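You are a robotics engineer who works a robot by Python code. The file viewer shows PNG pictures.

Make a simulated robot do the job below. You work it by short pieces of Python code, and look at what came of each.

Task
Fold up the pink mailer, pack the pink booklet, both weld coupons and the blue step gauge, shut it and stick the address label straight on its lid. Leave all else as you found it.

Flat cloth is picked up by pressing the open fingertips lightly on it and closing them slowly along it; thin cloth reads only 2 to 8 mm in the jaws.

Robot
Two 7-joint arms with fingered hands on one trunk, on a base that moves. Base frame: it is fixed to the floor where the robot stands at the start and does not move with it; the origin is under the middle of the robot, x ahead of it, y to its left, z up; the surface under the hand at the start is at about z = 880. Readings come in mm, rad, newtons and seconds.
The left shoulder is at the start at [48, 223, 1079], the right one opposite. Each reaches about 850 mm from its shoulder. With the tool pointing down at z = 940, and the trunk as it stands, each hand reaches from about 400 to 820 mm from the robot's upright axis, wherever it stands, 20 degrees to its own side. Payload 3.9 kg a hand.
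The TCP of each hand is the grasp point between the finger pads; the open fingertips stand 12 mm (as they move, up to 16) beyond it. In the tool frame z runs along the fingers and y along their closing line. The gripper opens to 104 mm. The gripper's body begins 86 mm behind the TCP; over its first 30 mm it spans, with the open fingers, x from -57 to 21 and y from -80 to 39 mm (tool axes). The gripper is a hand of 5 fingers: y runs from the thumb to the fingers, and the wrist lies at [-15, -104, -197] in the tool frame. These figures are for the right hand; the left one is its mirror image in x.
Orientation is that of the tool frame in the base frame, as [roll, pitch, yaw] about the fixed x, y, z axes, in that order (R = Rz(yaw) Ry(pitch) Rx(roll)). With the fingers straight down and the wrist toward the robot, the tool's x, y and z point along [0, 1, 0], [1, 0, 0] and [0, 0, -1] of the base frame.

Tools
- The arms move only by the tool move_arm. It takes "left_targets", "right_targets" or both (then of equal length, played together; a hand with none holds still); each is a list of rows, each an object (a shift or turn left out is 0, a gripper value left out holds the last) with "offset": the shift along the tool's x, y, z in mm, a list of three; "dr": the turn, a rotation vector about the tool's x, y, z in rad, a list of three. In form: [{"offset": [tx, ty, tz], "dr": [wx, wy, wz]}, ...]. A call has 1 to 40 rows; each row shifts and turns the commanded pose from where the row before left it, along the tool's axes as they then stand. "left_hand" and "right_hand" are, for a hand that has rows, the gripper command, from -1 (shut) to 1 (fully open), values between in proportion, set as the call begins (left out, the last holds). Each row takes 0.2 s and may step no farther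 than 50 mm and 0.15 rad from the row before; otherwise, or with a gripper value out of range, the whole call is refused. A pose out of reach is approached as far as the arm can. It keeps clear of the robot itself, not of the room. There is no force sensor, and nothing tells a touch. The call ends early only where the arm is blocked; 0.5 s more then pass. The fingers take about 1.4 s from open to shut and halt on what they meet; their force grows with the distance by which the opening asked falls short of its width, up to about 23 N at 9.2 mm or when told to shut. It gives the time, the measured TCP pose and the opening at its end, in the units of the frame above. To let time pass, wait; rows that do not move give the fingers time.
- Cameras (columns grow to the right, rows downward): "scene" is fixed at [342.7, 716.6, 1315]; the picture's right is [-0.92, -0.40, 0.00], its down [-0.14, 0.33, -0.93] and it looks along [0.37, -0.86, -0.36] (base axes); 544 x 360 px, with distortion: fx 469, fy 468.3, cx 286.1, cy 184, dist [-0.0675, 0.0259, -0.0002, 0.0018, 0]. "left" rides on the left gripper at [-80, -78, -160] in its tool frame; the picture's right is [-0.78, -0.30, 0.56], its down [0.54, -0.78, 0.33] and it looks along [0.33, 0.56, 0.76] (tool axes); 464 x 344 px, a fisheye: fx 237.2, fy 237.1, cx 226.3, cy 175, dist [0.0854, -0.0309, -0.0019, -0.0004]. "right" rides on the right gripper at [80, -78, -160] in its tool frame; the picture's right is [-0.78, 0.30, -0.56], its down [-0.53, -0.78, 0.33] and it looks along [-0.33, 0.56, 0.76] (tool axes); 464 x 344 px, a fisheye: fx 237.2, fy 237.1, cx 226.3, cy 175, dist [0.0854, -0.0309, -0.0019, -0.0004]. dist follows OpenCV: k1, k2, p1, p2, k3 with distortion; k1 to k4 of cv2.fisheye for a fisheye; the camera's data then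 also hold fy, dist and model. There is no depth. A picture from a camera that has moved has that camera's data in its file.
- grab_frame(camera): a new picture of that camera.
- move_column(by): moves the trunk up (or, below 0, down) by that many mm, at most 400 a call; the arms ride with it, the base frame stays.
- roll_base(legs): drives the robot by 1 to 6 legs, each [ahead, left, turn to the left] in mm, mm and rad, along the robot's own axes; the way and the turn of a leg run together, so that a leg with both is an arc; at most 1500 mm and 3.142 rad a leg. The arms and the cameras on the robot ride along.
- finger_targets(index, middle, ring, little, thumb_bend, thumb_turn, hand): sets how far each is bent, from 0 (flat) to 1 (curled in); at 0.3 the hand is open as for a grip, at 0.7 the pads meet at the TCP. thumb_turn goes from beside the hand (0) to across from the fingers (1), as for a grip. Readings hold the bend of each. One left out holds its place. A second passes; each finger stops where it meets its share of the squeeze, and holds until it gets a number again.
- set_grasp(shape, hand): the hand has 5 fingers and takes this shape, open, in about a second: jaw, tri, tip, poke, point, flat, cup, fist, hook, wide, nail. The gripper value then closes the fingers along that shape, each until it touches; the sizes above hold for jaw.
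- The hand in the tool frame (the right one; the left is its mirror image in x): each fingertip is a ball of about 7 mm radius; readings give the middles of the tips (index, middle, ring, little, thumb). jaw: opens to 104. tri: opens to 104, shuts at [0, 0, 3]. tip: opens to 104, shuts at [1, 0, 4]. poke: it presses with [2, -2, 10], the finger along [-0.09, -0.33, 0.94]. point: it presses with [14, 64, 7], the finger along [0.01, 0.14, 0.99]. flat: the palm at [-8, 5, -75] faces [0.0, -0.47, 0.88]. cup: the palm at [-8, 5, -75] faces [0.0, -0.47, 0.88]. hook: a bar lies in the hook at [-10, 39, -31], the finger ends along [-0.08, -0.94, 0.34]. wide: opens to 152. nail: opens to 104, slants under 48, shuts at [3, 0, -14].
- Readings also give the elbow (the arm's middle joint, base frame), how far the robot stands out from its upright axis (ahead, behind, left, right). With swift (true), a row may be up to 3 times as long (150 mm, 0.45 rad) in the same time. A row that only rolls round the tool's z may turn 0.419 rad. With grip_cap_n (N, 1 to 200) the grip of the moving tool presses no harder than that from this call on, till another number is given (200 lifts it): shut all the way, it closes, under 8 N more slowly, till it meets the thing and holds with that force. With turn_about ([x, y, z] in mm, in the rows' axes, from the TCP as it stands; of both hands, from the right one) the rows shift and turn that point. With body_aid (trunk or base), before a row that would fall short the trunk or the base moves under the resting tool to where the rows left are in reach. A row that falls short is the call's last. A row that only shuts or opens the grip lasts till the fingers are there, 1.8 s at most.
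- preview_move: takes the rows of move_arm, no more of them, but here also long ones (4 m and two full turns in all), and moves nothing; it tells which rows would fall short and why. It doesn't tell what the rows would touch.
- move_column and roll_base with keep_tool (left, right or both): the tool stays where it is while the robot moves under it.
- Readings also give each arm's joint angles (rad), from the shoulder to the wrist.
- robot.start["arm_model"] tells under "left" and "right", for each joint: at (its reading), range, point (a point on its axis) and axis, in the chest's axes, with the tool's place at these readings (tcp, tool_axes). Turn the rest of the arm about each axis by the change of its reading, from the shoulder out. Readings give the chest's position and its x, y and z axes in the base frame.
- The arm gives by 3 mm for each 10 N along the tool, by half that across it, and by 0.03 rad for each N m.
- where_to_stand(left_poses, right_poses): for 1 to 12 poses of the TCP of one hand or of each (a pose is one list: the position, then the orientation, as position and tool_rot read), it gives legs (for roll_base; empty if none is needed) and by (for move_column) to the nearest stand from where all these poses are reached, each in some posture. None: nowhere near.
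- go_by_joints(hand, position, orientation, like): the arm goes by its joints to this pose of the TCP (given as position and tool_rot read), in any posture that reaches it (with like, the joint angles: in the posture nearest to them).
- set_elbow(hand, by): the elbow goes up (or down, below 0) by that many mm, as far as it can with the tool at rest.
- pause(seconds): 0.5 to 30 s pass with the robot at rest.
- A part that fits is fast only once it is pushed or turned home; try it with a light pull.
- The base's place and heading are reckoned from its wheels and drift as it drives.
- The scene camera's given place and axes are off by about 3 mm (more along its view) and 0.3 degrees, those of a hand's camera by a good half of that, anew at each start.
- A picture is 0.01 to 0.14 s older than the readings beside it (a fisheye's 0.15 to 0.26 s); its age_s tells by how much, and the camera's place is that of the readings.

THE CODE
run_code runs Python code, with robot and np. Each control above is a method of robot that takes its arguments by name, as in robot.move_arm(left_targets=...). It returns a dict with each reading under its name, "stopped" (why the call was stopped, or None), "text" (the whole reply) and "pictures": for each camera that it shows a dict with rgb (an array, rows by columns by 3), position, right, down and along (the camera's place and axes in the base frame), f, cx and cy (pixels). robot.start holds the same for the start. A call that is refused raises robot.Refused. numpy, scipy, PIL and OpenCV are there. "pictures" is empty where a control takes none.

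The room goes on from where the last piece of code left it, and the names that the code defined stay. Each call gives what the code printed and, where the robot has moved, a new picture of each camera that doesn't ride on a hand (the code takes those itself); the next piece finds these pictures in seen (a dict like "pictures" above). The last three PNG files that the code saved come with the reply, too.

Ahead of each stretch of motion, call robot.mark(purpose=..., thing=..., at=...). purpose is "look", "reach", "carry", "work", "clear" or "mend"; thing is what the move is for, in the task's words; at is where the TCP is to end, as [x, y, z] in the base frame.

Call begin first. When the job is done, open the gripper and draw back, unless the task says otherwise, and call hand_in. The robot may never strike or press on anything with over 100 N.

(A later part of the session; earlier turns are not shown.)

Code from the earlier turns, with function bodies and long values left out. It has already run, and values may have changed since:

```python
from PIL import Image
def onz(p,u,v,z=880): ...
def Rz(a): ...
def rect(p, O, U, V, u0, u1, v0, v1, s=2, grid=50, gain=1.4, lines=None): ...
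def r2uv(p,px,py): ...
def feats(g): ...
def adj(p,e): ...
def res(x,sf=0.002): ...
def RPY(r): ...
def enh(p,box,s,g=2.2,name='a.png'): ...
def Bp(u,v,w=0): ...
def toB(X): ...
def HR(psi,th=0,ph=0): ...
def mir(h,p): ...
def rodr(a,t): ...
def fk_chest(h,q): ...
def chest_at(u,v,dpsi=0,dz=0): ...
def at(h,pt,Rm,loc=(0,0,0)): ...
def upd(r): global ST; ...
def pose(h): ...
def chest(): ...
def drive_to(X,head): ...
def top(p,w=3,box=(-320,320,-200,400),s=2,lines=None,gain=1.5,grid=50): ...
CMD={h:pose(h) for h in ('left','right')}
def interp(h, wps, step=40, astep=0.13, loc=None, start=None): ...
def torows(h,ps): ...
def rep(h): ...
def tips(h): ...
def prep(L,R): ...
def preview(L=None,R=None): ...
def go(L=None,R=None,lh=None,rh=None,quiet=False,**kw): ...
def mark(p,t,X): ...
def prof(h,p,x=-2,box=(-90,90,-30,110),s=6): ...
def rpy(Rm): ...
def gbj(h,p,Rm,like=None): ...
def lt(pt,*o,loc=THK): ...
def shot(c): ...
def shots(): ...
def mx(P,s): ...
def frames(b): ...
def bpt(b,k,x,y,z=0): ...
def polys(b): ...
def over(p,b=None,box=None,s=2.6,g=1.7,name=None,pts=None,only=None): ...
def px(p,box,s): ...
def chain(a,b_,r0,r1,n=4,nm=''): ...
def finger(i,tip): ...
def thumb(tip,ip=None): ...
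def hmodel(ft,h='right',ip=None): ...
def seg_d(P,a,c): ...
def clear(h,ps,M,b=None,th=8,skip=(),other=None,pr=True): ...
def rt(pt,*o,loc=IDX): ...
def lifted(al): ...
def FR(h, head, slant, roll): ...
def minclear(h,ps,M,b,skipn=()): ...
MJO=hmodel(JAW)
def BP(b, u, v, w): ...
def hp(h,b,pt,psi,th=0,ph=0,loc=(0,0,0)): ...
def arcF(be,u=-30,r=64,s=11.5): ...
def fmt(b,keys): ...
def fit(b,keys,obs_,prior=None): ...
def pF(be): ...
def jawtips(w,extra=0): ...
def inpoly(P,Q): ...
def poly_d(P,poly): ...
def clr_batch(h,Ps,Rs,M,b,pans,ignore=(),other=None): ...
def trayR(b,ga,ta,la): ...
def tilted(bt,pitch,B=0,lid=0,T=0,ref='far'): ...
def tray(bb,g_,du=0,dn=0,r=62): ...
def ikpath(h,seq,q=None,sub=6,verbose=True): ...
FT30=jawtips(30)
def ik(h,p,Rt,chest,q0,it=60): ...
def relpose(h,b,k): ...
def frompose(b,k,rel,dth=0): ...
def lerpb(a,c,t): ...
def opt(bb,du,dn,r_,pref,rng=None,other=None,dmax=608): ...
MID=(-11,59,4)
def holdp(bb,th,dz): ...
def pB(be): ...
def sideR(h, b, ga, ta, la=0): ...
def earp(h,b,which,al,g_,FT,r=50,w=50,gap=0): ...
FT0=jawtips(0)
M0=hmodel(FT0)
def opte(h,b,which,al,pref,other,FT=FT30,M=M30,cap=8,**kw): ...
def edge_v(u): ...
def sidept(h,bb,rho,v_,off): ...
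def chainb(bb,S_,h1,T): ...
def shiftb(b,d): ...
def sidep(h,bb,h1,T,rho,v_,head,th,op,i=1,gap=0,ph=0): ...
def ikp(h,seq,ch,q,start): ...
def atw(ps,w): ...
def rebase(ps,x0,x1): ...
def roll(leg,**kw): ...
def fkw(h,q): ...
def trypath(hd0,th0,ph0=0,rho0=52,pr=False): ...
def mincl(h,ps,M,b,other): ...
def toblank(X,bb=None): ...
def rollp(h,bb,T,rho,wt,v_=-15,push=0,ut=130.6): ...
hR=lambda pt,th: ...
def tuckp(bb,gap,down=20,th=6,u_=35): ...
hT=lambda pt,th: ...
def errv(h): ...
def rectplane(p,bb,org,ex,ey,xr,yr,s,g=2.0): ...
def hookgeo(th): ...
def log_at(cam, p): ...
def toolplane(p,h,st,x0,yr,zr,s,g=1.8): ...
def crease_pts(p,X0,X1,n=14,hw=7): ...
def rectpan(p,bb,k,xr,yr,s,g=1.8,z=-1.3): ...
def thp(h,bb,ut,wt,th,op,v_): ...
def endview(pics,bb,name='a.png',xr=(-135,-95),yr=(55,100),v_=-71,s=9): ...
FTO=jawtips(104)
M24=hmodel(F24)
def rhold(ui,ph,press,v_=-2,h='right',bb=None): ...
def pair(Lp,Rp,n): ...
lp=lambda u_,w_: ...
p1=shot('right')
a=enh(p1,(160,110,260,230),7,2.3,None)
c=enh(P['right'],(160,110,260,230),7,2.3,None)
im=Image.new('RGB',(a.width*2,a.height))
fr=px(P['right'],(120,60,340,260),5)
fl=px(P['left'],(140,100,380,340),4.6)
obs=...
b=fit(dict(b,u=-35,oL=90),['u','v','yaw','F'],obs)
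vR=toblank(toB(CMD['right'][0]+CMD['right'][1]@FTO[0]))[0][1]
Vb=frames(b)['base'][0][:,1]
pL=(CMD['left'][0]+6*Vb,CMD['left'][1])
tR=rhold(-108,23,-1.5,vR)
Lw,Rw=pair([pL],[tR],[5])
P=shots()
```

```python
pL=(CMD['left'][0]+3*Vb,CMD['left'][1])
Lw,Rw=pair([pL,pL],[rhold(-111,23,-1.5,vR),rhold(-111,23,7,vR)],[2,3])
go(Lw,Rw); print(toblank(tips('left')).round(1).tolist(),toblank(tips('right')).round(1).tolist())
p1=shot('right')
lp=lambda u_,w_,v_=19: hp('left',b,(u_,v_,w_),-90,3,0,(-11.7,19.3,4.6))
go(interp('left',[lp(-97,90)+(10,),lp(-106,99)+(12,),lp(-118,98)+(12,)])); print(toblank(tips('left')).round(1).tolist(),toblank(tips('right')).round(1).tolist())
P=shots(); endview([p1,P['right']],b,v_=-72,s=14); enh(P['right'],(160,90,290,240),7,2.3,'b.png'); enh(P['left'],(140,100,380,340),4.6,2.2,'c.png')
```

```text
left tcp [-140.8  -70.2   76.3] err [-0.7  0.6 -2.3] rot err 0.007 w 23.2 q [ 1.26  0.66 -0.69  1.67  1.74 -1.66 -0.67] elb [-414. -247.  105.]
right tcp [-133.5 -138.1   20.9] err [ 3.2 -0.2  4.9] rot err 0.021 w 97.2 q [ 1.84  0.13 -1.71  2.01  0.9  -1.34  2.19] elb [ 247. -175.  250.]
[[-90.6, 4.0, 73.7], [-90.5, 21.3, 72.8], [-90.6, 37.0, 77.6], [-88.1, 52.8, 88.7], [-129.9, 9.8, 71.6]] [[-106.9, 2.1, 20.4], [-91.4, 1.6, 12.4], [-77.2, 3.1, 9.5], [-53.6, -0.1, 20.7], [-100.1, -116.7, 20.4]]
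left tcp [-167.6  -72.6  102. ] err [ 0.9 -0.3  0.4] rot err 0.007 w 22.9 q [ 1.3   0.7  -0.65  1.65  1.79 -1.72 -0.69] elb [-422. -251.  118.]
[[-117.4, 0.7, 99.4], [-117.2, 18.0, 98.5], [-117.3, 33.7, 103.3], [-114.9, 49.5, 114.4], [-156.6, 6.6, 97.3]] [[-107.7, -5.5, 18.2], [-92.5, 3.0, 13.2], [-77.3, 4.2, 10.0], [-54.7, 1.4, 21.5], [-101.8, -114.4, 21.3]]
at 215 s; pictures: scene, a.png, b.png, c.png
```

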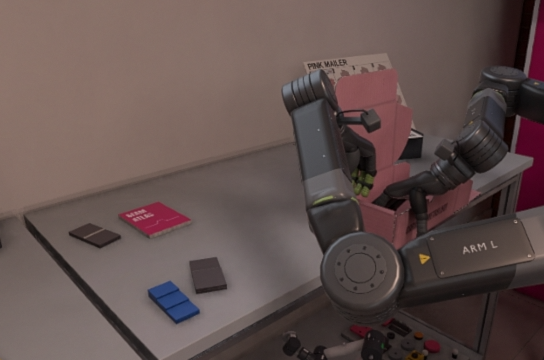

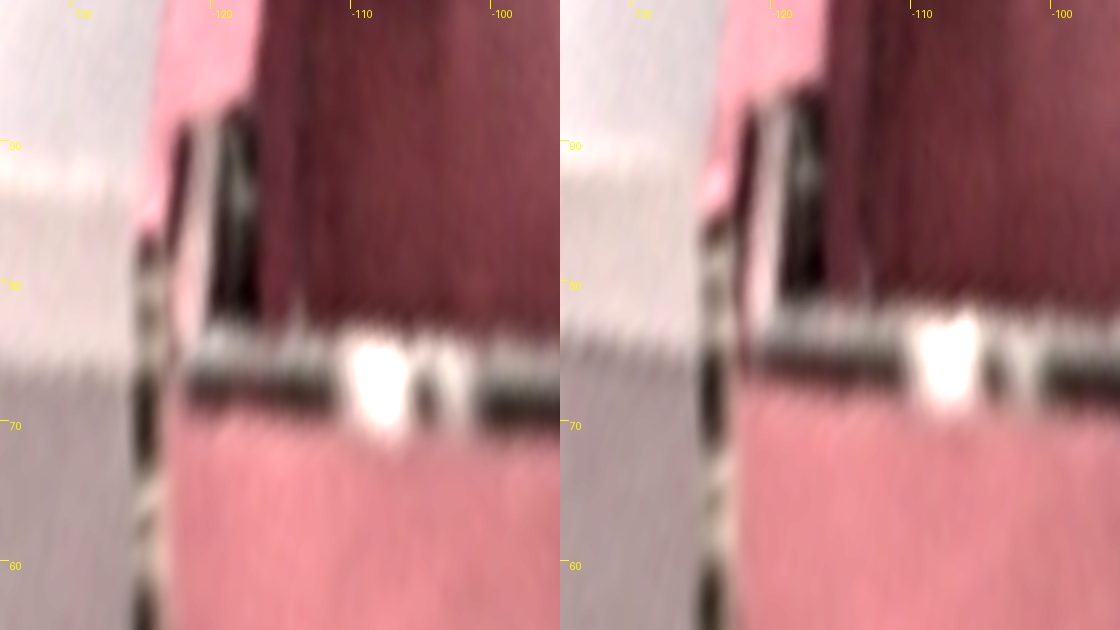

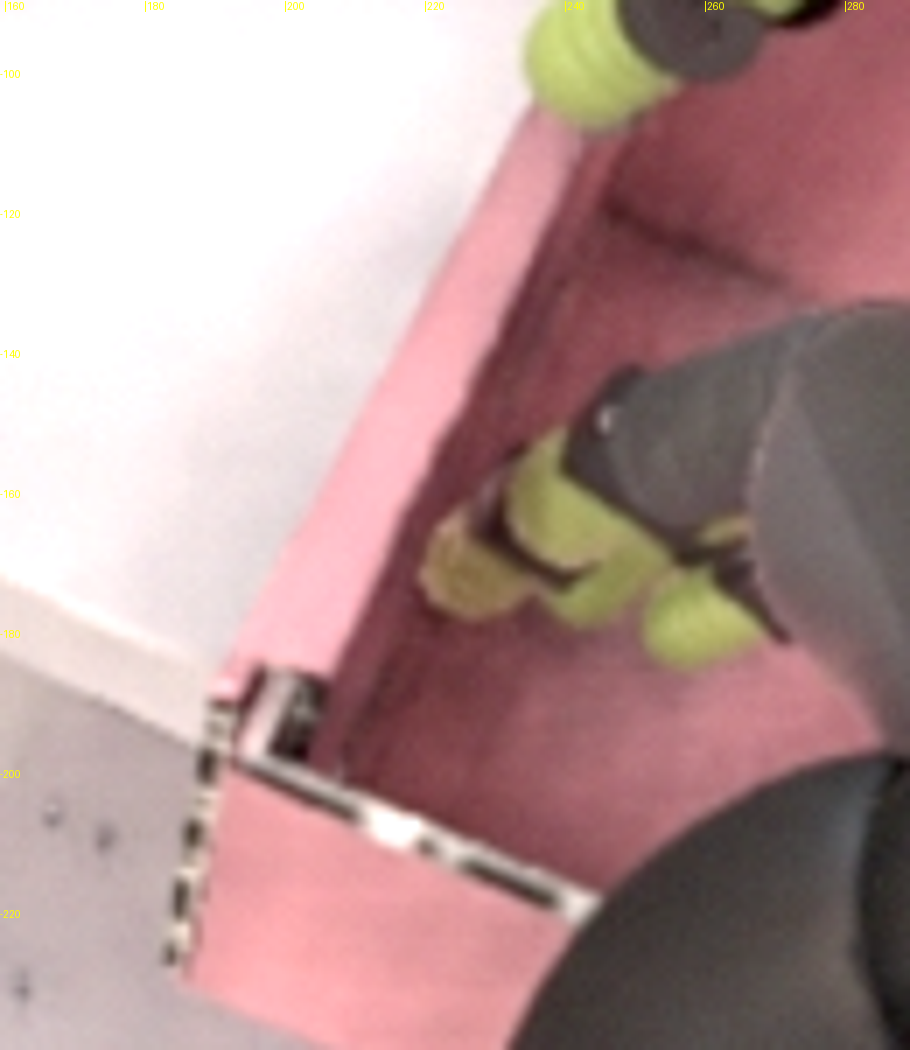

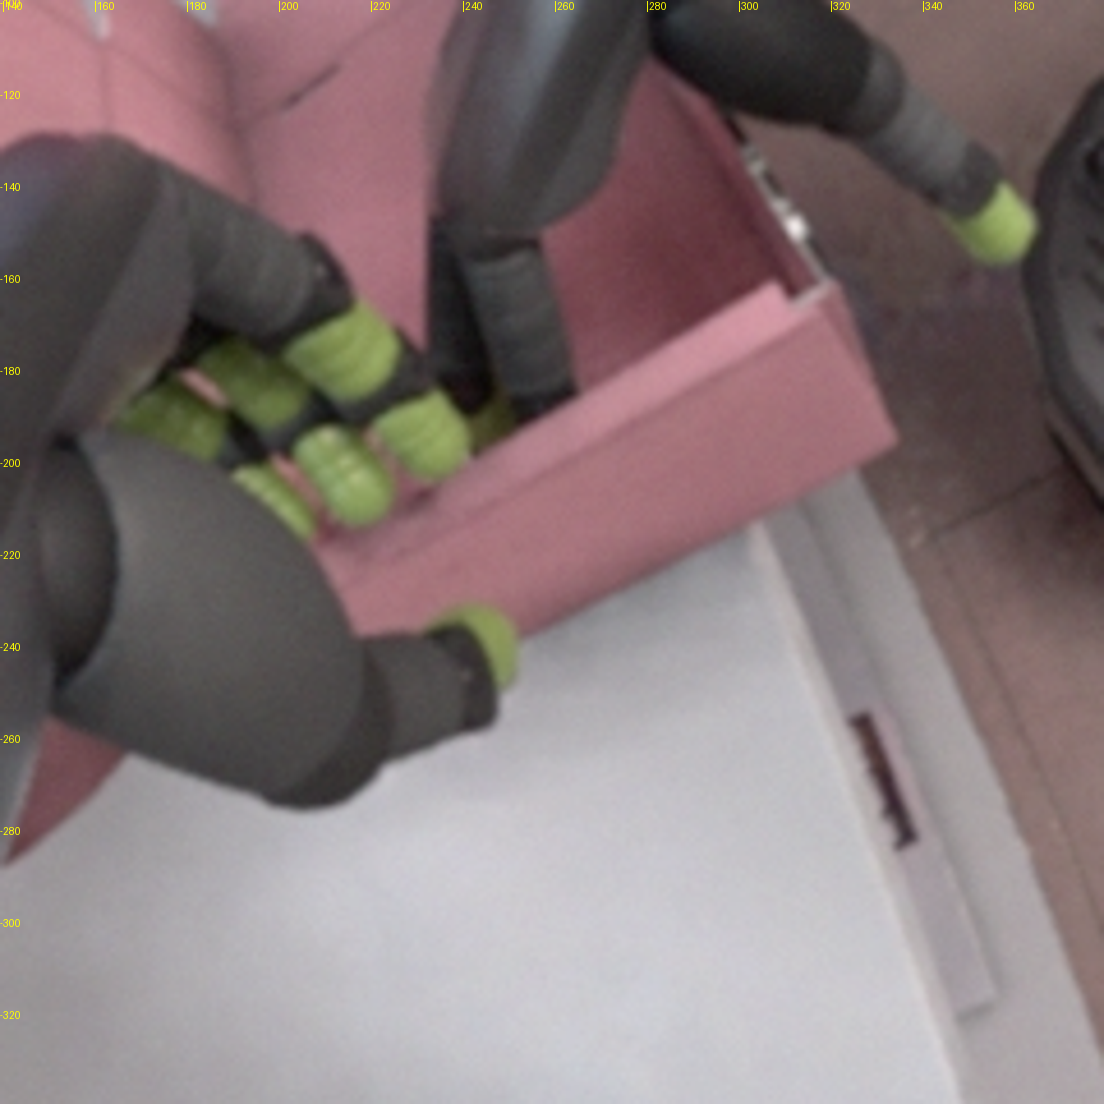

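```python
f46=lambda x,y,w_: toblank(toB(onz(P['left'],x/4.6+139.5,y/4.6+99.5,880+w_)))[0].round(1)
E=np.array([f46(776,283,83),f46(640,358,83),f46(520,426,83)]); print(E, f46(822,308,81.5))
k=np.polyfit(E[:,1],E[:,0],1); print('edge slope deg',np.degrees(np.arctan(k[0])),'u at v=10',np.polyval(k,10))
ua=np.polyval(k,12)-1.8
lp=lambda u_,w_,v_=19: hp('left',b,(u_,v_,w_),-90-np.degrees(np.arctan(k[0])),3,0,(-11.7,19.3,4.6))
ua=np.polyval(k,19)-1.8
mark('work','left side wall of the pink mailer (press it home)',lp(ua,86)[0])
go(interp('left',[lp(ua,92)+(7,),lp(ua+.5,80)+(4,)])); print(toblank(tips('left')).round(1).tolist())
p1=shot('right')
endview([P['right'],p1],b,v_=-65,s=14); enh(p1,(160,90,290,240),7,2.3,'b.png')
```

```text
[[-116.5  -66.4   83. ]
 [-114.2  -37.6   83. ]
 [-112.6  -10.5   83. ]] [-125.1  -70.9   81.5]
edge slope deg 3.9969227928849596 u at v=10 -111.06779143721228
left tcp [-160.8  -71.6   86.1] err [ 2.2 -0.5  2.5] rot err 0.008 w 25.3 q [ 1.27  0.67 -0.66  1.62  1.79 -1.73 -0.76] elb [-417. -252.  111.]
[[-111.4, 0.2, 84.7], [-109.7, 17.8, 82.7], [-108.7, 33.5, 87.5], [-105.1, 49.0, 98.7], [-149.8, 9.2, 81.3]]
at 217 s; pictures: scene, a.png, b.png
```

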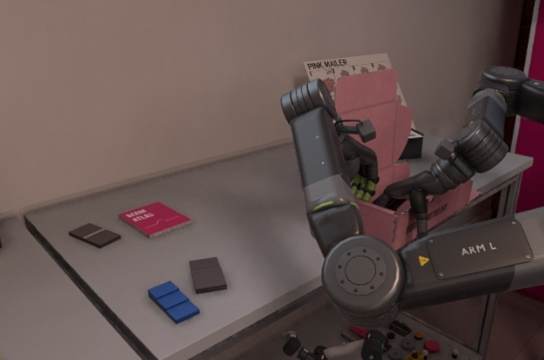

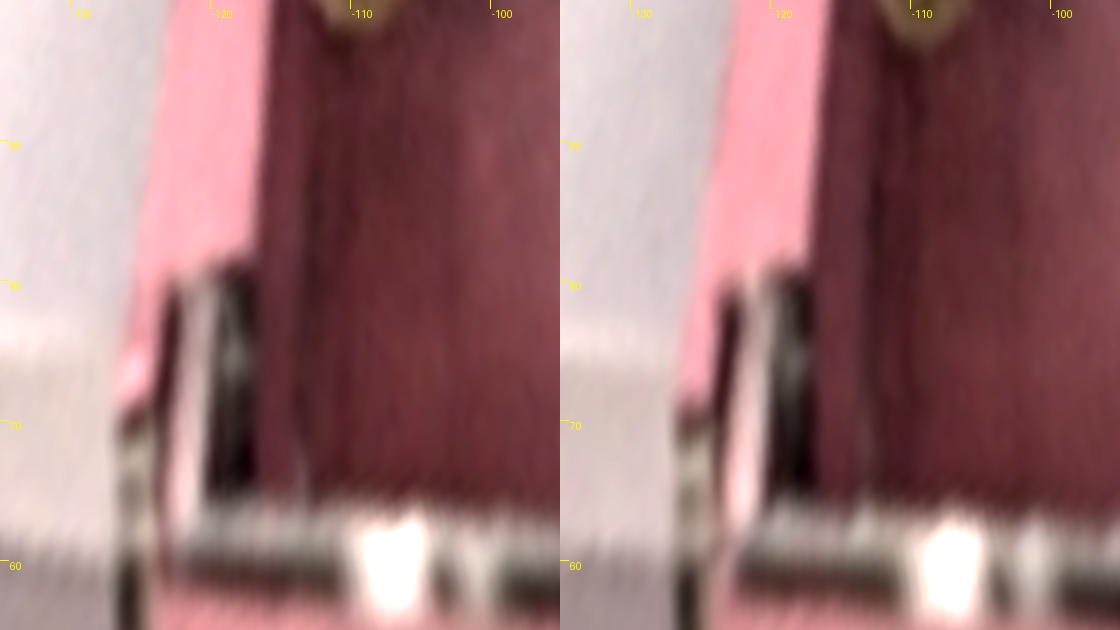

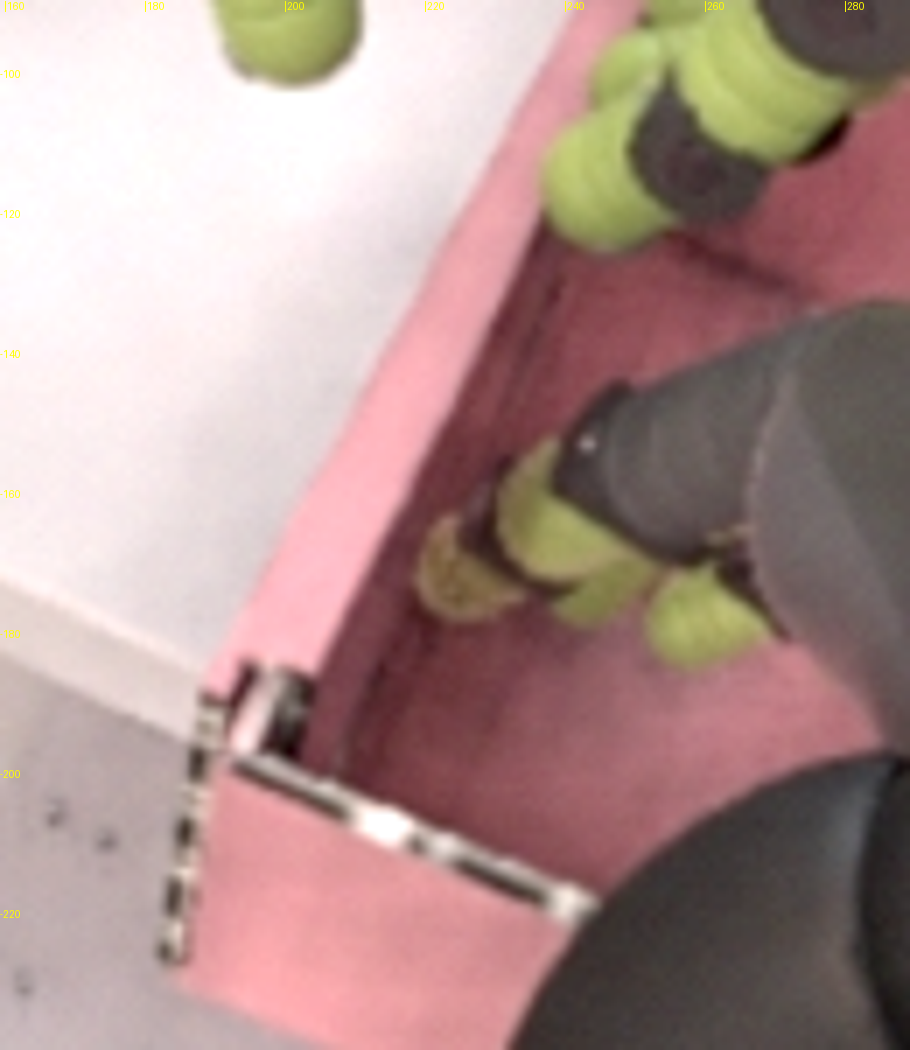

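```python
ua=-117.3
go(interp('left',[lp(-112.5,91)+(11,),lp(ua,91)+(6,),lp(ua,77.5)+(4,)])); print(toblank(tips('left')).round(1).tolist())
p2=shot('right')
endview([p1,p2],b,v_=-65,s=14); enh(p2,(160,90,290,240),7,2.3,'b.png')
```

```text
left tcp [-167.1  -71.9   91. ] err [ 1.4 -1.   9.9] rot err 0.018 w 25.1 q [ 1.27  0.68 -0.65  1.61  1.8  -1.74 -0.78] elb [-418. -257.  108.]
[[-118.1, 0.4, 89.1], [-115.9, 16.5, 89.7], [-115.1, 33.1, 92.7], [-111.8, 48.6, 103.9], [-156.0, 8.6, 85.9]]
at 221 s; pictures: scene, a.png, b.png
```

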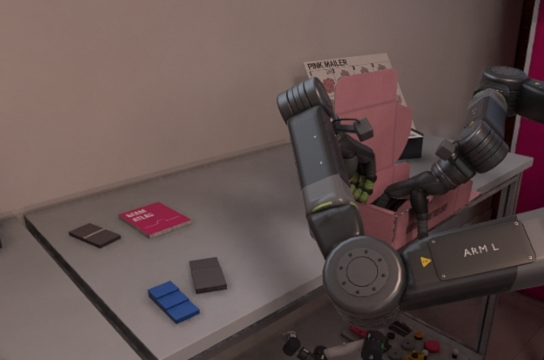

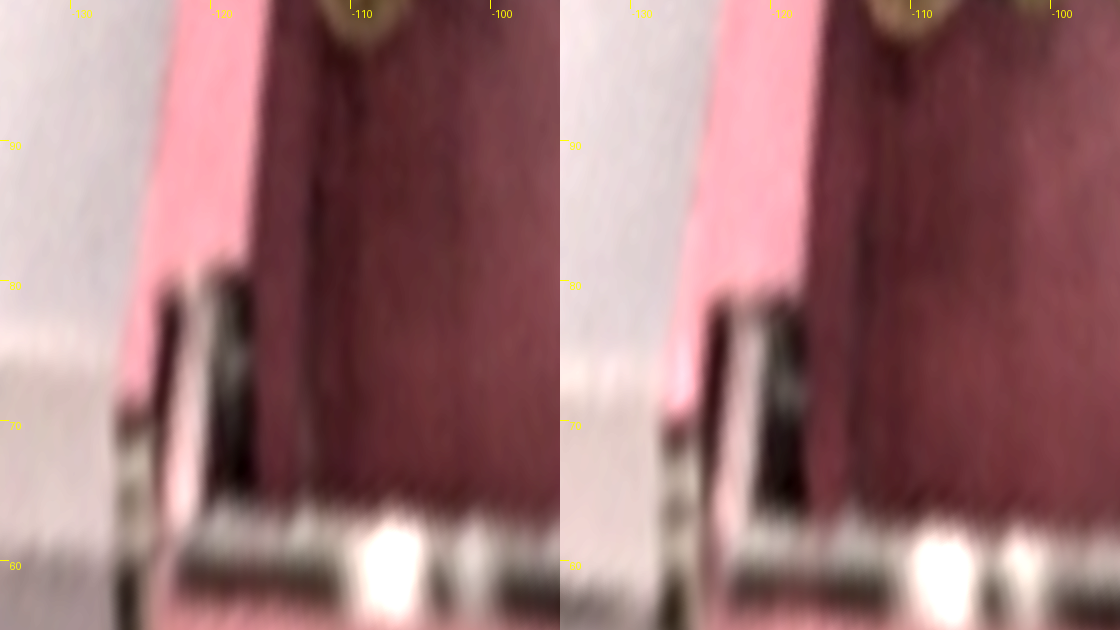

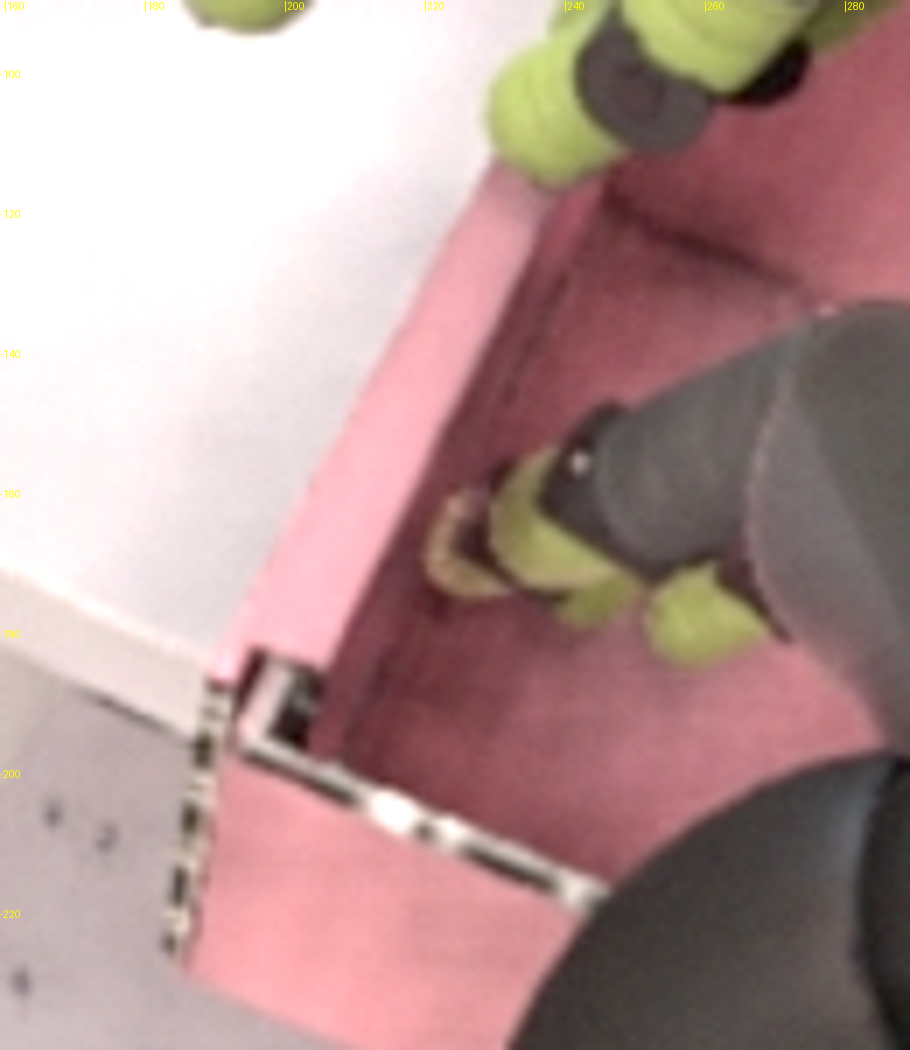

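```python
mark('clear','left inner flap of the pink mailer',rhold(-92,23,0,vR)[0])
go(R=interp('right',[rhold(-108,23,-1.5,vR)+(5,),rhold(-94,23,-1.5,vR)+(6,)])); print(toblank(tips('right')).round(1).tolist())
p3=shot('right')
go(interp('left',[lp(ua,88)+(4,),lp(ua,99)+(6,)])); 
p4=shot('right')
endview([p3,p4],b,v_=-65,s=14)
a=enh(p3,(150,100,260,230),6,2.3,None); c=enh(p4,(150,100,260,230),6,2.3,None)
im=Image.new('RGB',(a.width*2,a.height)); im.paste(a,(0,0)); im.paste(c,(a.width,0)); im.save('b.png')
```

```text
right tcp [-118.1 -139.3   22.9] err [ 1.7 -0.9 -1.6] rot err 0.001 w 94.7 q [ 1.84  0.18 -1.7   2.05  0.92 -1.32  2.16] elb [ 264. -178.  250.]
[[-92.1, 0.1, 21.0], [-76.2, 0.7, 13.1], [-60.1, 1.8, 10.6], [-38.4, -0.6, 21.3], [-85.2, -116.4, 24.5]]
left tcp [-167.9  -71.2  102.1] err [ 0.6 -0.3 -0.5] rot err 0.006 w 24.0 q [ 1.31  0.67 -0.65  1.61  1.81 -1.76 -0.75] elb [-416. -248.  120.]
at 225 s; pictures: scene, a.png, b.png
```

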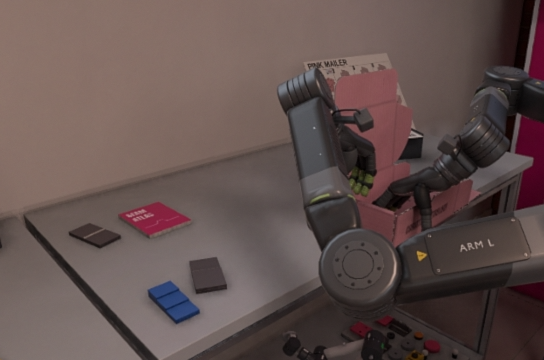

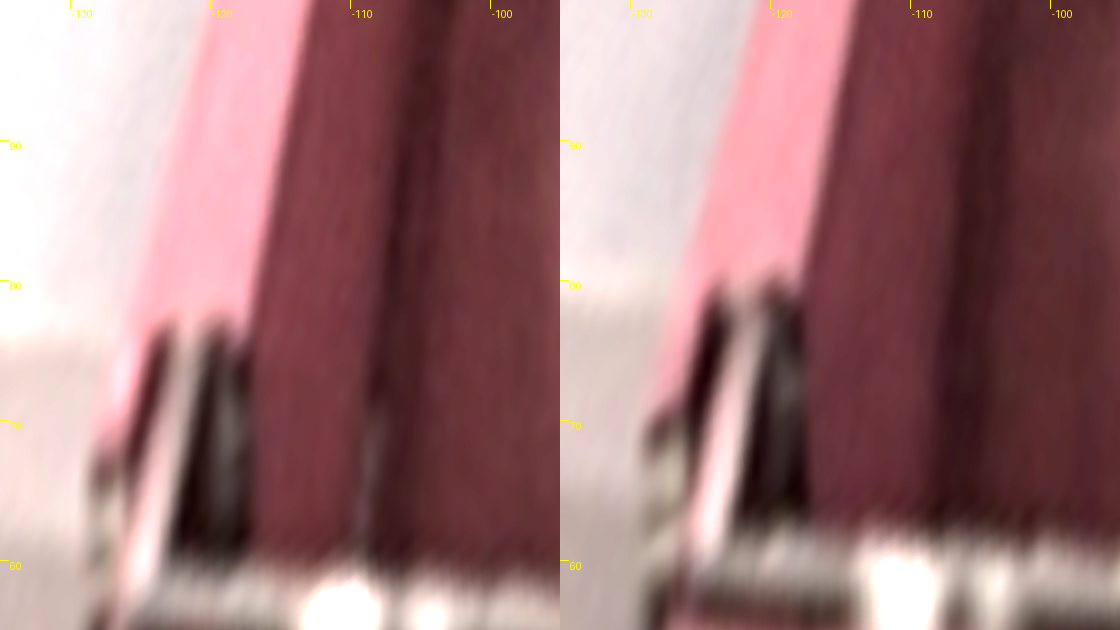

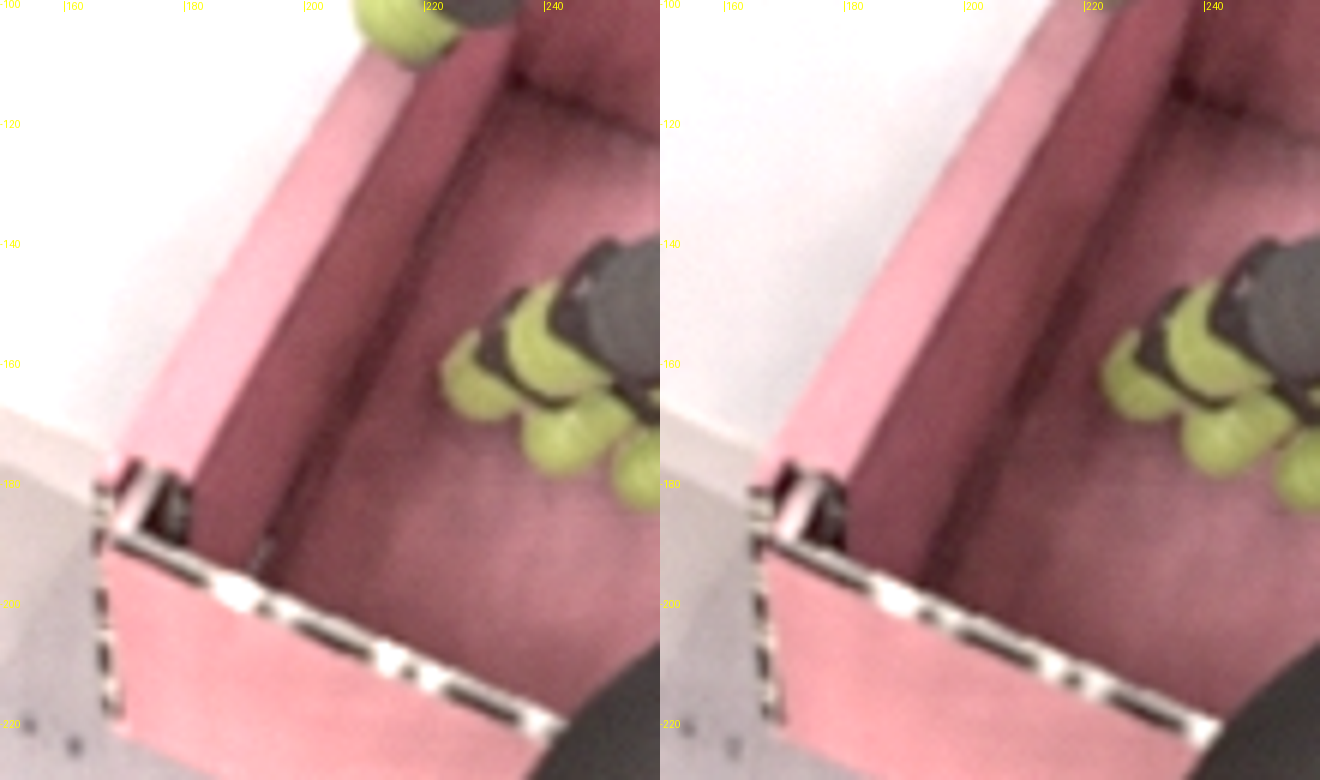

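```python
print(FT0,FT30)
P=shots(); bt=dict(b,u=-33,v=-79,yaw=-6,oL=89,sL=82,iL=96,eFL=90,eBL=90)
over(P['right'],bt,None,2.7,1.5,'a.png'); over(P['left'],bt,None,2.7,1.8,'c.png'); over(P['scene'],bt,(275,40,515,280),4.4,1.5,'b.png')
```

```text
[[  6.   7.   4.]
 [-11.   7.   4.]
 [-27.   8.   0.]
 [-42.  10. -12.]
 [  0.  -8.   3.]] [[  6.          22.           6.17455621]
 [-11.          22.           6.46301775]
 [-27.28846154  23.           2.46301775]
 [-42.28846154  23.55769231 -11.55621302]
 [  0.         -23.           5.17455621]]
at 228 s; pictures: a.png, c.png, b.png
```

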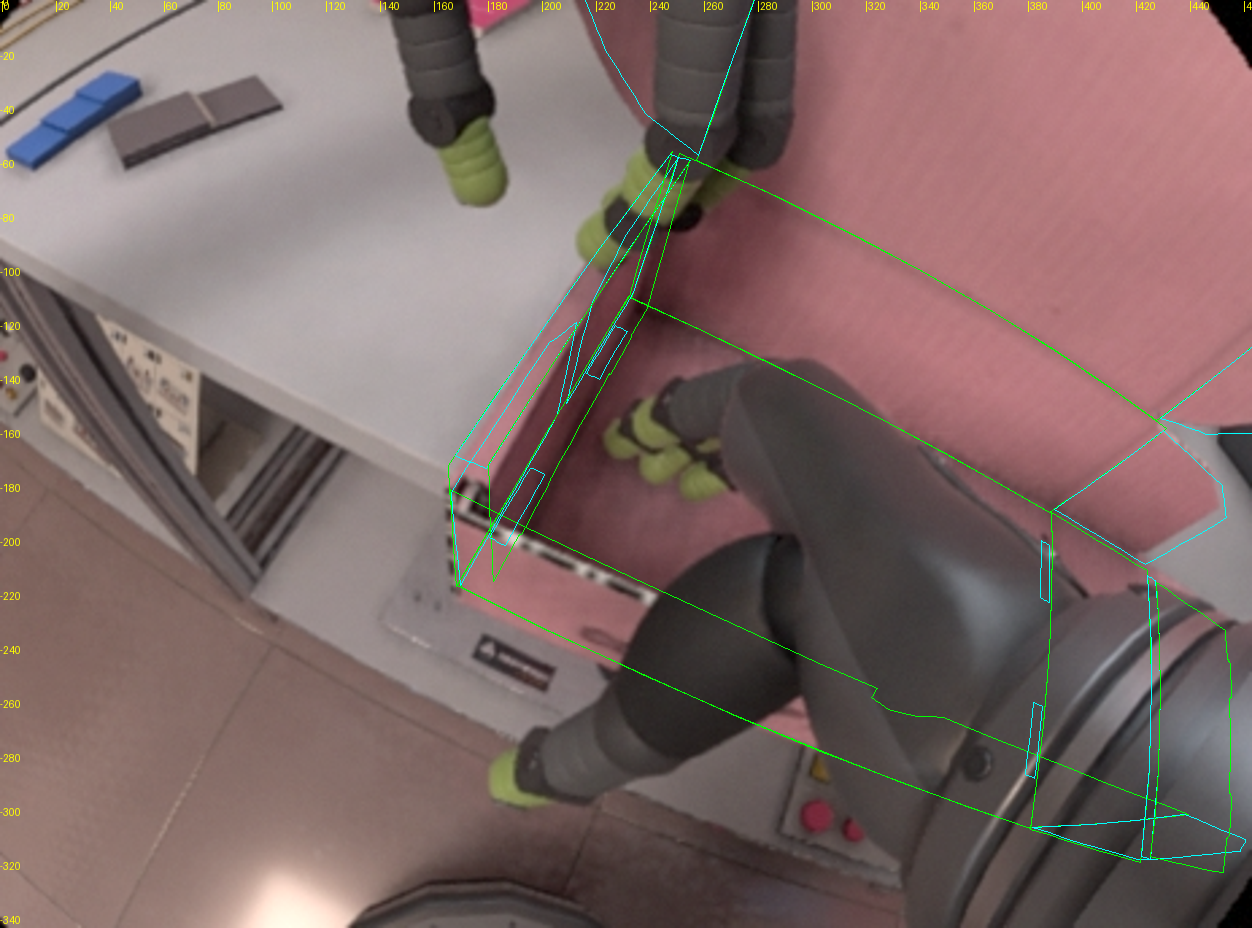

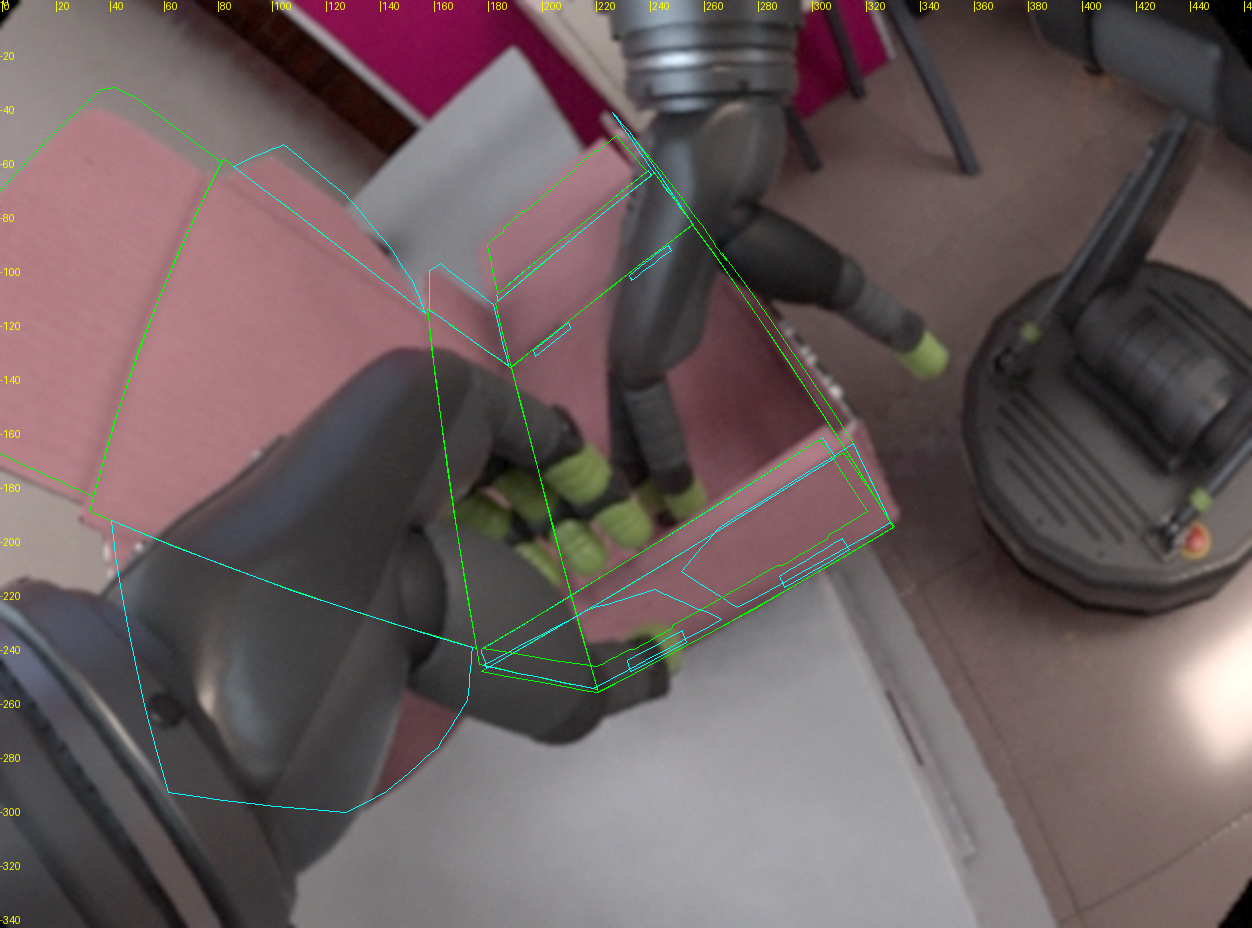

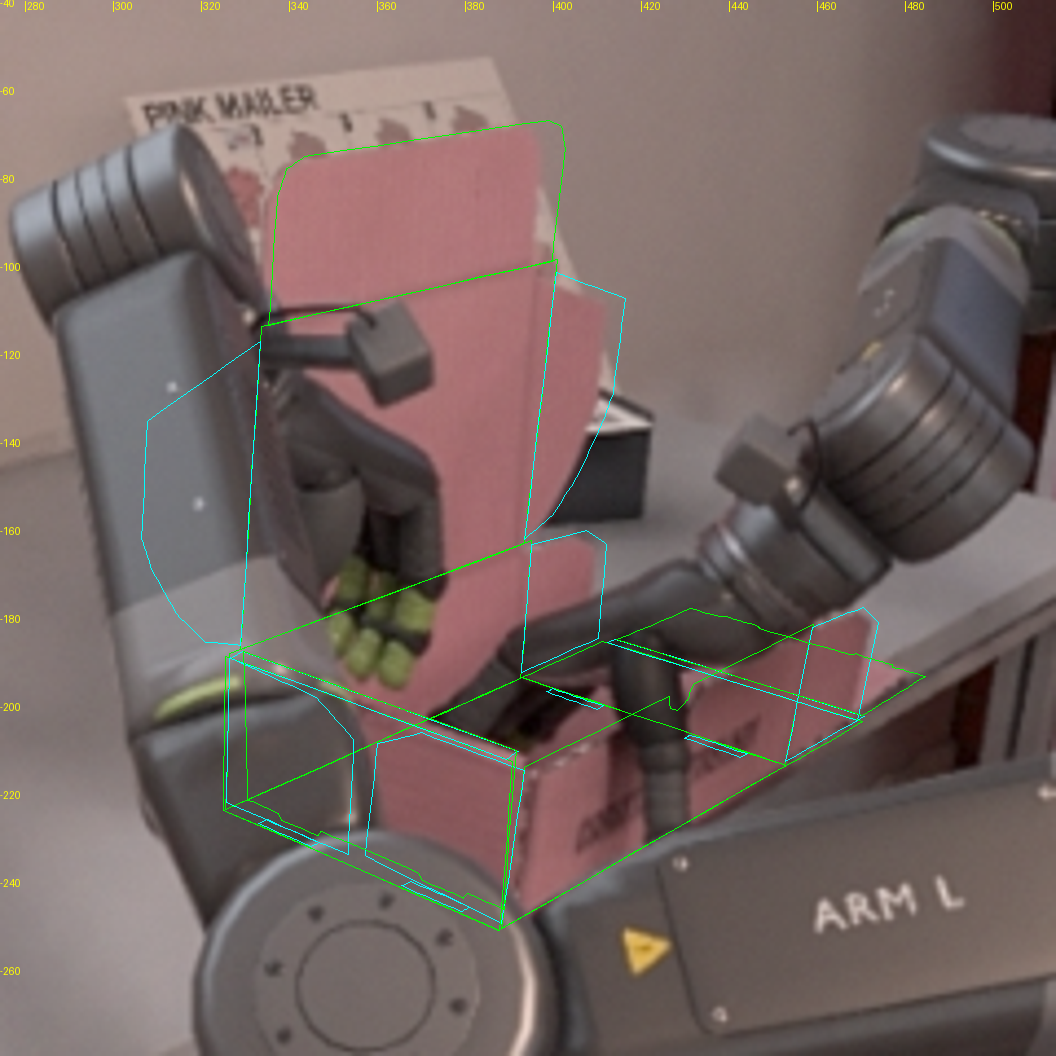

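```python
fr=px(P['right'],(0,0,464,344),2.7); fl=px(P['left'],(0,0,464,344),2.7); fs=px(P['scene'],(275,40,515,280),4.4)
obs=[fr('F',-118,-155.1,457,508),fr('base',-119.5,-78.6,459,597),fr('dR',111,160,1160,416),fr('eBR',192,138.6,1222,512),
     fl('F',-118,-155.1,858,422),fl('base',-119.5,-78.6,899,515),fl('dR',179,280,273,155),fl('iR',282,73,480,250),fl('iR',282,-73,611,139),fs('dR',179,280,602,297),fs('F',-118,-155.1,530,772)]
b=fit(bt,['u','v','yaw','F','B','lid'],obs)
over(P['left'],b,None,2.7,1.8,'c.png'); over(P['right'],b,None,2.7,1.5,'a.png')
print('edge in blank v', [ (round(edge_v(BP(b,u_,-46,0)[0])-BP(b,u_,-46,0)[1]-46)) for u_ in (-120,0,260)])
```

```text
{'u': -32.0, 'v': -79.8, 'yaw': -4.5, 'F': 86.7, 'B': 91.0, 'lid': -2.5} res [[-0.5, 0.5], [0.4, 1.0], [-0.4, -0.0], [0.8, -0.0], [-0.4, 1.9], [-0.6, 0.4], [0.0, 1.0], [0.7, 0.1], [-0.5, 0.2], [1.2, -0.3], [1.6, -0.9]]
edge in blank v [-38, -39, -42]
at 228 s; pictures: c.png, a.png
```

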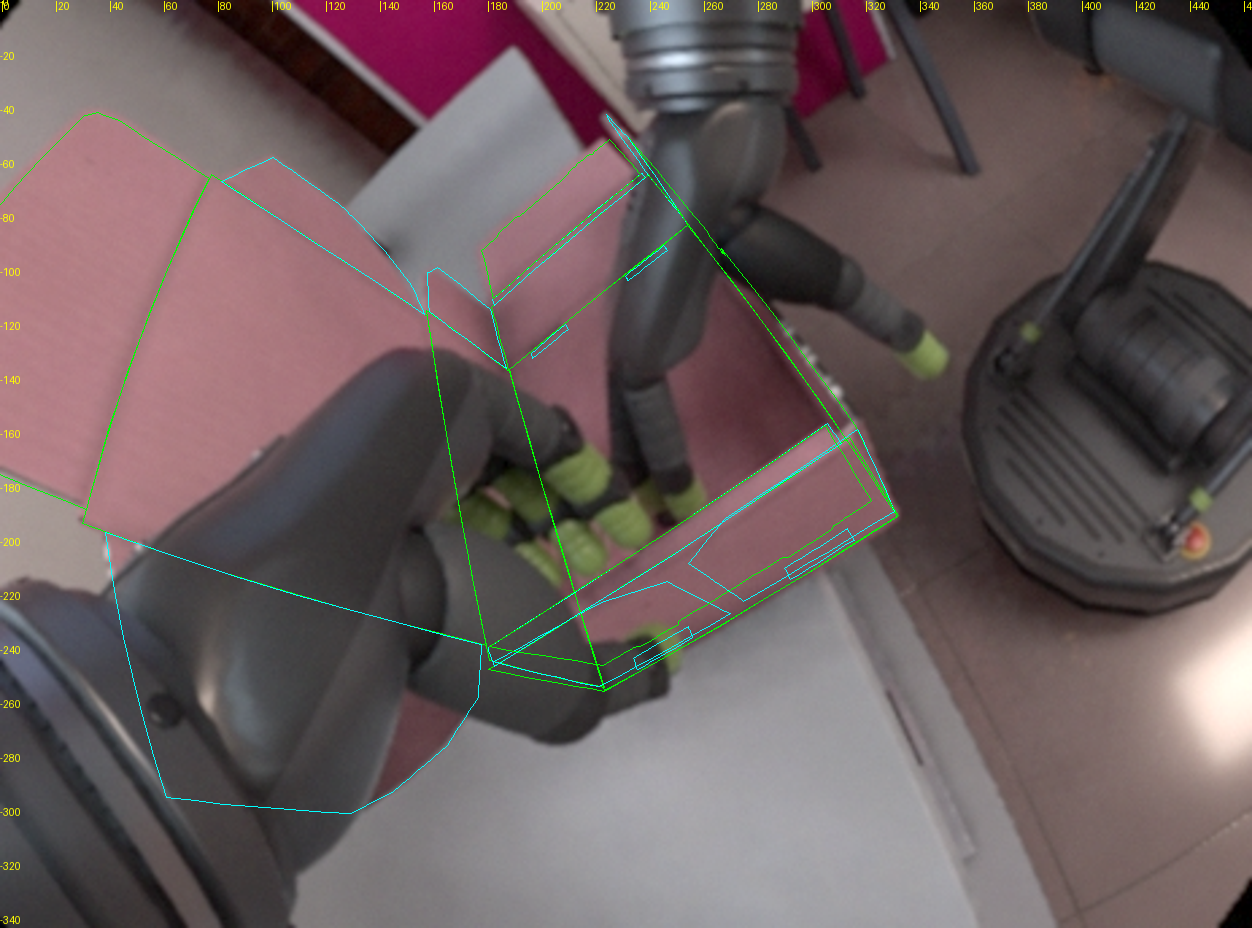

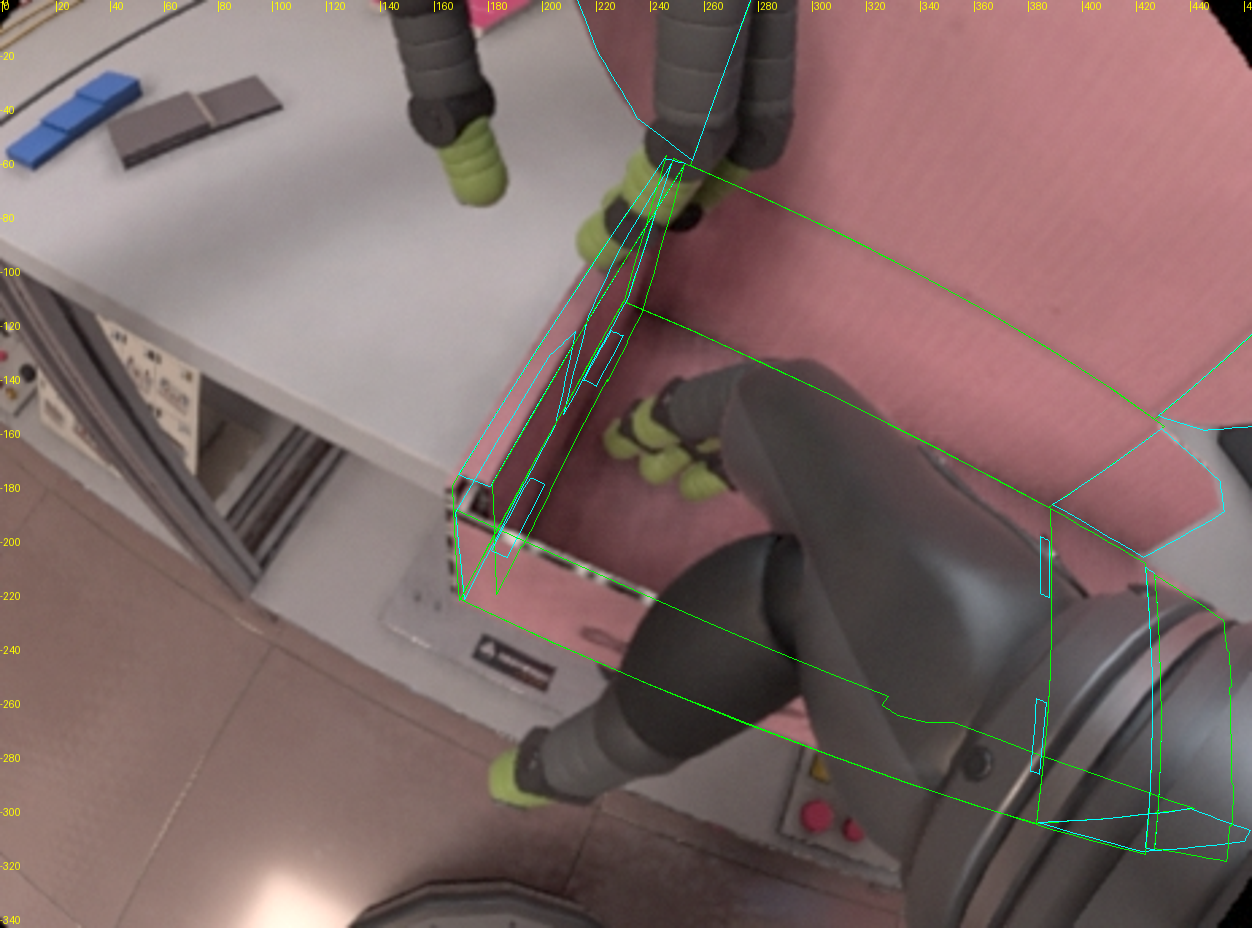

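```python
b=dict(b,B=90,lid=-1.5)
hL=hp('left',b,(-12,-3,9.7),0,-2,0,MID); oth=(hL,MJO)
print(clear('left',hL,MJO,b,8))
for al in (0,45,90,120,144): opte('right',b,'B',al,(40,0,0),oth,FT=FT0,M=M0,r=58,w=30)
for al in (0,45,90,120,144): opte('right',dict(b,eBR=88),'F',al,(45,0,0),oth,FT=FT0,M=M0,r=55,w=42)
```

```text
['base/t1 0', 'base/t0 1', 'F/th 4', 'table/t1 3', 'table/t0 3']
eBR 0 [((50, -20, 0), 2, 'eBR/th', 322), ((60, -20, 0), 2, 'eBR/th', 319), ((50, -10, 0), 0, 'eBR/th', 347)]
eBR 45 [((60, 10, -40), 7, 'eBR/th', 414), ((70, 20, -40), 8, 'eBR/th', 446), ((50, 0, -40), 5, 'eBR/th', 388)]
eBR 90 [((60, 0, 0), 7, 'oR/t2', 311), ((70, 10, 0), 8, 'eBR/th', 351), ((60, 0, -20), 8, 'oR/t2', 323)]
eBR 120 [((70, 0, 0), 11, 'eBR/f1', 326), ((60, 0, 0), 7, 'oR/t2', 318), ((60, 0, 20), 8, 'oR/t2', 327)]
eBR 144 [((60, 0, 20), 8, 'eBR/f1', 346), ((60, 0, 40), 11, 'base/t2', 371), ((70, 0, 40), 10, 'eBR/th', 388)]
eFR 0 [((20, 0, -20), 2, 'eFR/th', 278), ((20, -10, -40), 3, 'eFR/f1', 283), ((40, 0, -40), 1, 'eFR/th', 275)]
eFR 45 [((30, 10, 40), 5, 'eFR/th', 304), ((40, 10, 40), 4, 'eFR/th', 302), ((50, 10, 20), 2, 'eFR/f1', 290)]
eFR 90 [((30, -10, -20), 8, 'eFR/th', 278), ((20, -10, -20), 8, 'eBR/t1', 293), ((30, 0, 0), 6, 'eBR/f0', 287)]
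eFR 120 [((50, -10, 40), 2, 'eFR/th', 275), ((70, 0, 20), -1, 'eBR/f1', 308), ((60, -10, 40), 0, 'eFR/th', 289)]
eFR 144 [((50, 0, 20), 1, 'eFR/th', 278), ((70, 20, -40), 4, 'eFR/th', 373), ((80, 30, -40), 4, 'eFR/th', 416)]
at 228 s; pictures: none, as the robot has not moved
```

```python
for dv in (0,45):
    bs=dict(b,v=b['v']+dv); hLs=hp('left',bs,(-12,-3,9.7),0,-2,0,MID); print('dv',dv)
    for al in (0,30,60,90,120,142): opte('right',dict(bs,eBR=88),'F',al,(60,0,0),(hLs,MJO),FT=FT0,M=M0,r=48,w=62,cap=6)
```

```text
dv 0
eFR 0 [((30, 0, -40), 1, 'eFR/th', 280), ((20, 0, -40), 1, 'eFR/th', 297), ((30, 10, -20), 0, 'eFR/th', 283)]
eFR 30 [((50, 10, -40), 3, 'eFR/f1', 313), ((60, 10, -40), 2, 'eFR/th', 307), ((40, 10, -40), 2, 'eFR/f1', 322)]
eFR 60 [((40, 10, 20), 6, 'eFR/th', 294), ((50, 10, 20), 4, 'eFR/th', 296), ((30, 10, 40), 6, 'eFR/th', 307)]
eFR 90 [((50, 10, 0), 6, 'eFR/th', 305), ((30, 0, 0), 8, 'eFR/th', 275), ((40, 10, 0), 7, 'eFR/th', 306)]
eFR 120 [((60, 10, 0), 3, 'eFR/th', 312), ((60, 0, 0), 2, 'eFR/th', 277), ((50, 10, 20), 4, 'eFR/th', 312)]
eFR 142 [((60, 20, -40), 4, 'eBR/f3', 364), ((70, 30, -40), 5, 'eFR/th', 404), ((60, 10, 0), 1, 'eBR/f2', 307)]
dv 45
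eFR 0 [((40, 0, -20), 1, 'eFR/th', 277), ((30, 0, -20), 1, 'eFR/th', 289), ((30, -10, -40), 3, 'eFR/f1', 288)]
eFR 30 [((40, 0, 40), 3, 'eFR/f1', 294), ((50, 0, 40), 3, 'eFR/th', 298), ((50, 10, -40), 3, 'eFR/f1', 356)]
eFR 60 [((40, 0, 20), 6, 'eFR/th', 302), ((50, 0, 20), 5, 'eFR/th', 304), ((30, 0, 20), 7, 'eFR/f1', 304)]
eFR 90 [((50, 0, 0), 6, 'eFR/th', 314), ((40, 0, 0), 7, 'eFR/th', 314), ((50, 10, 0), 6, 'eFR/th', 350)]
eFR 120 [((40, 0, 0), 5, 'eFR/th', 314), ((50, 0, 0), 4, 'eFR/th', 315), ((30, 0, 20), 5, 'eFR/th', 315)]
eFR 142 [((60, 20, -40), 4, 'eBR/f3', 409), ((30, 0, 0), 3, 'eFR/th', 309), ((70, 30, -40), 5, 'eFR/th', 449)]
at 228 s; pictures: none, as the robot has not moved
```

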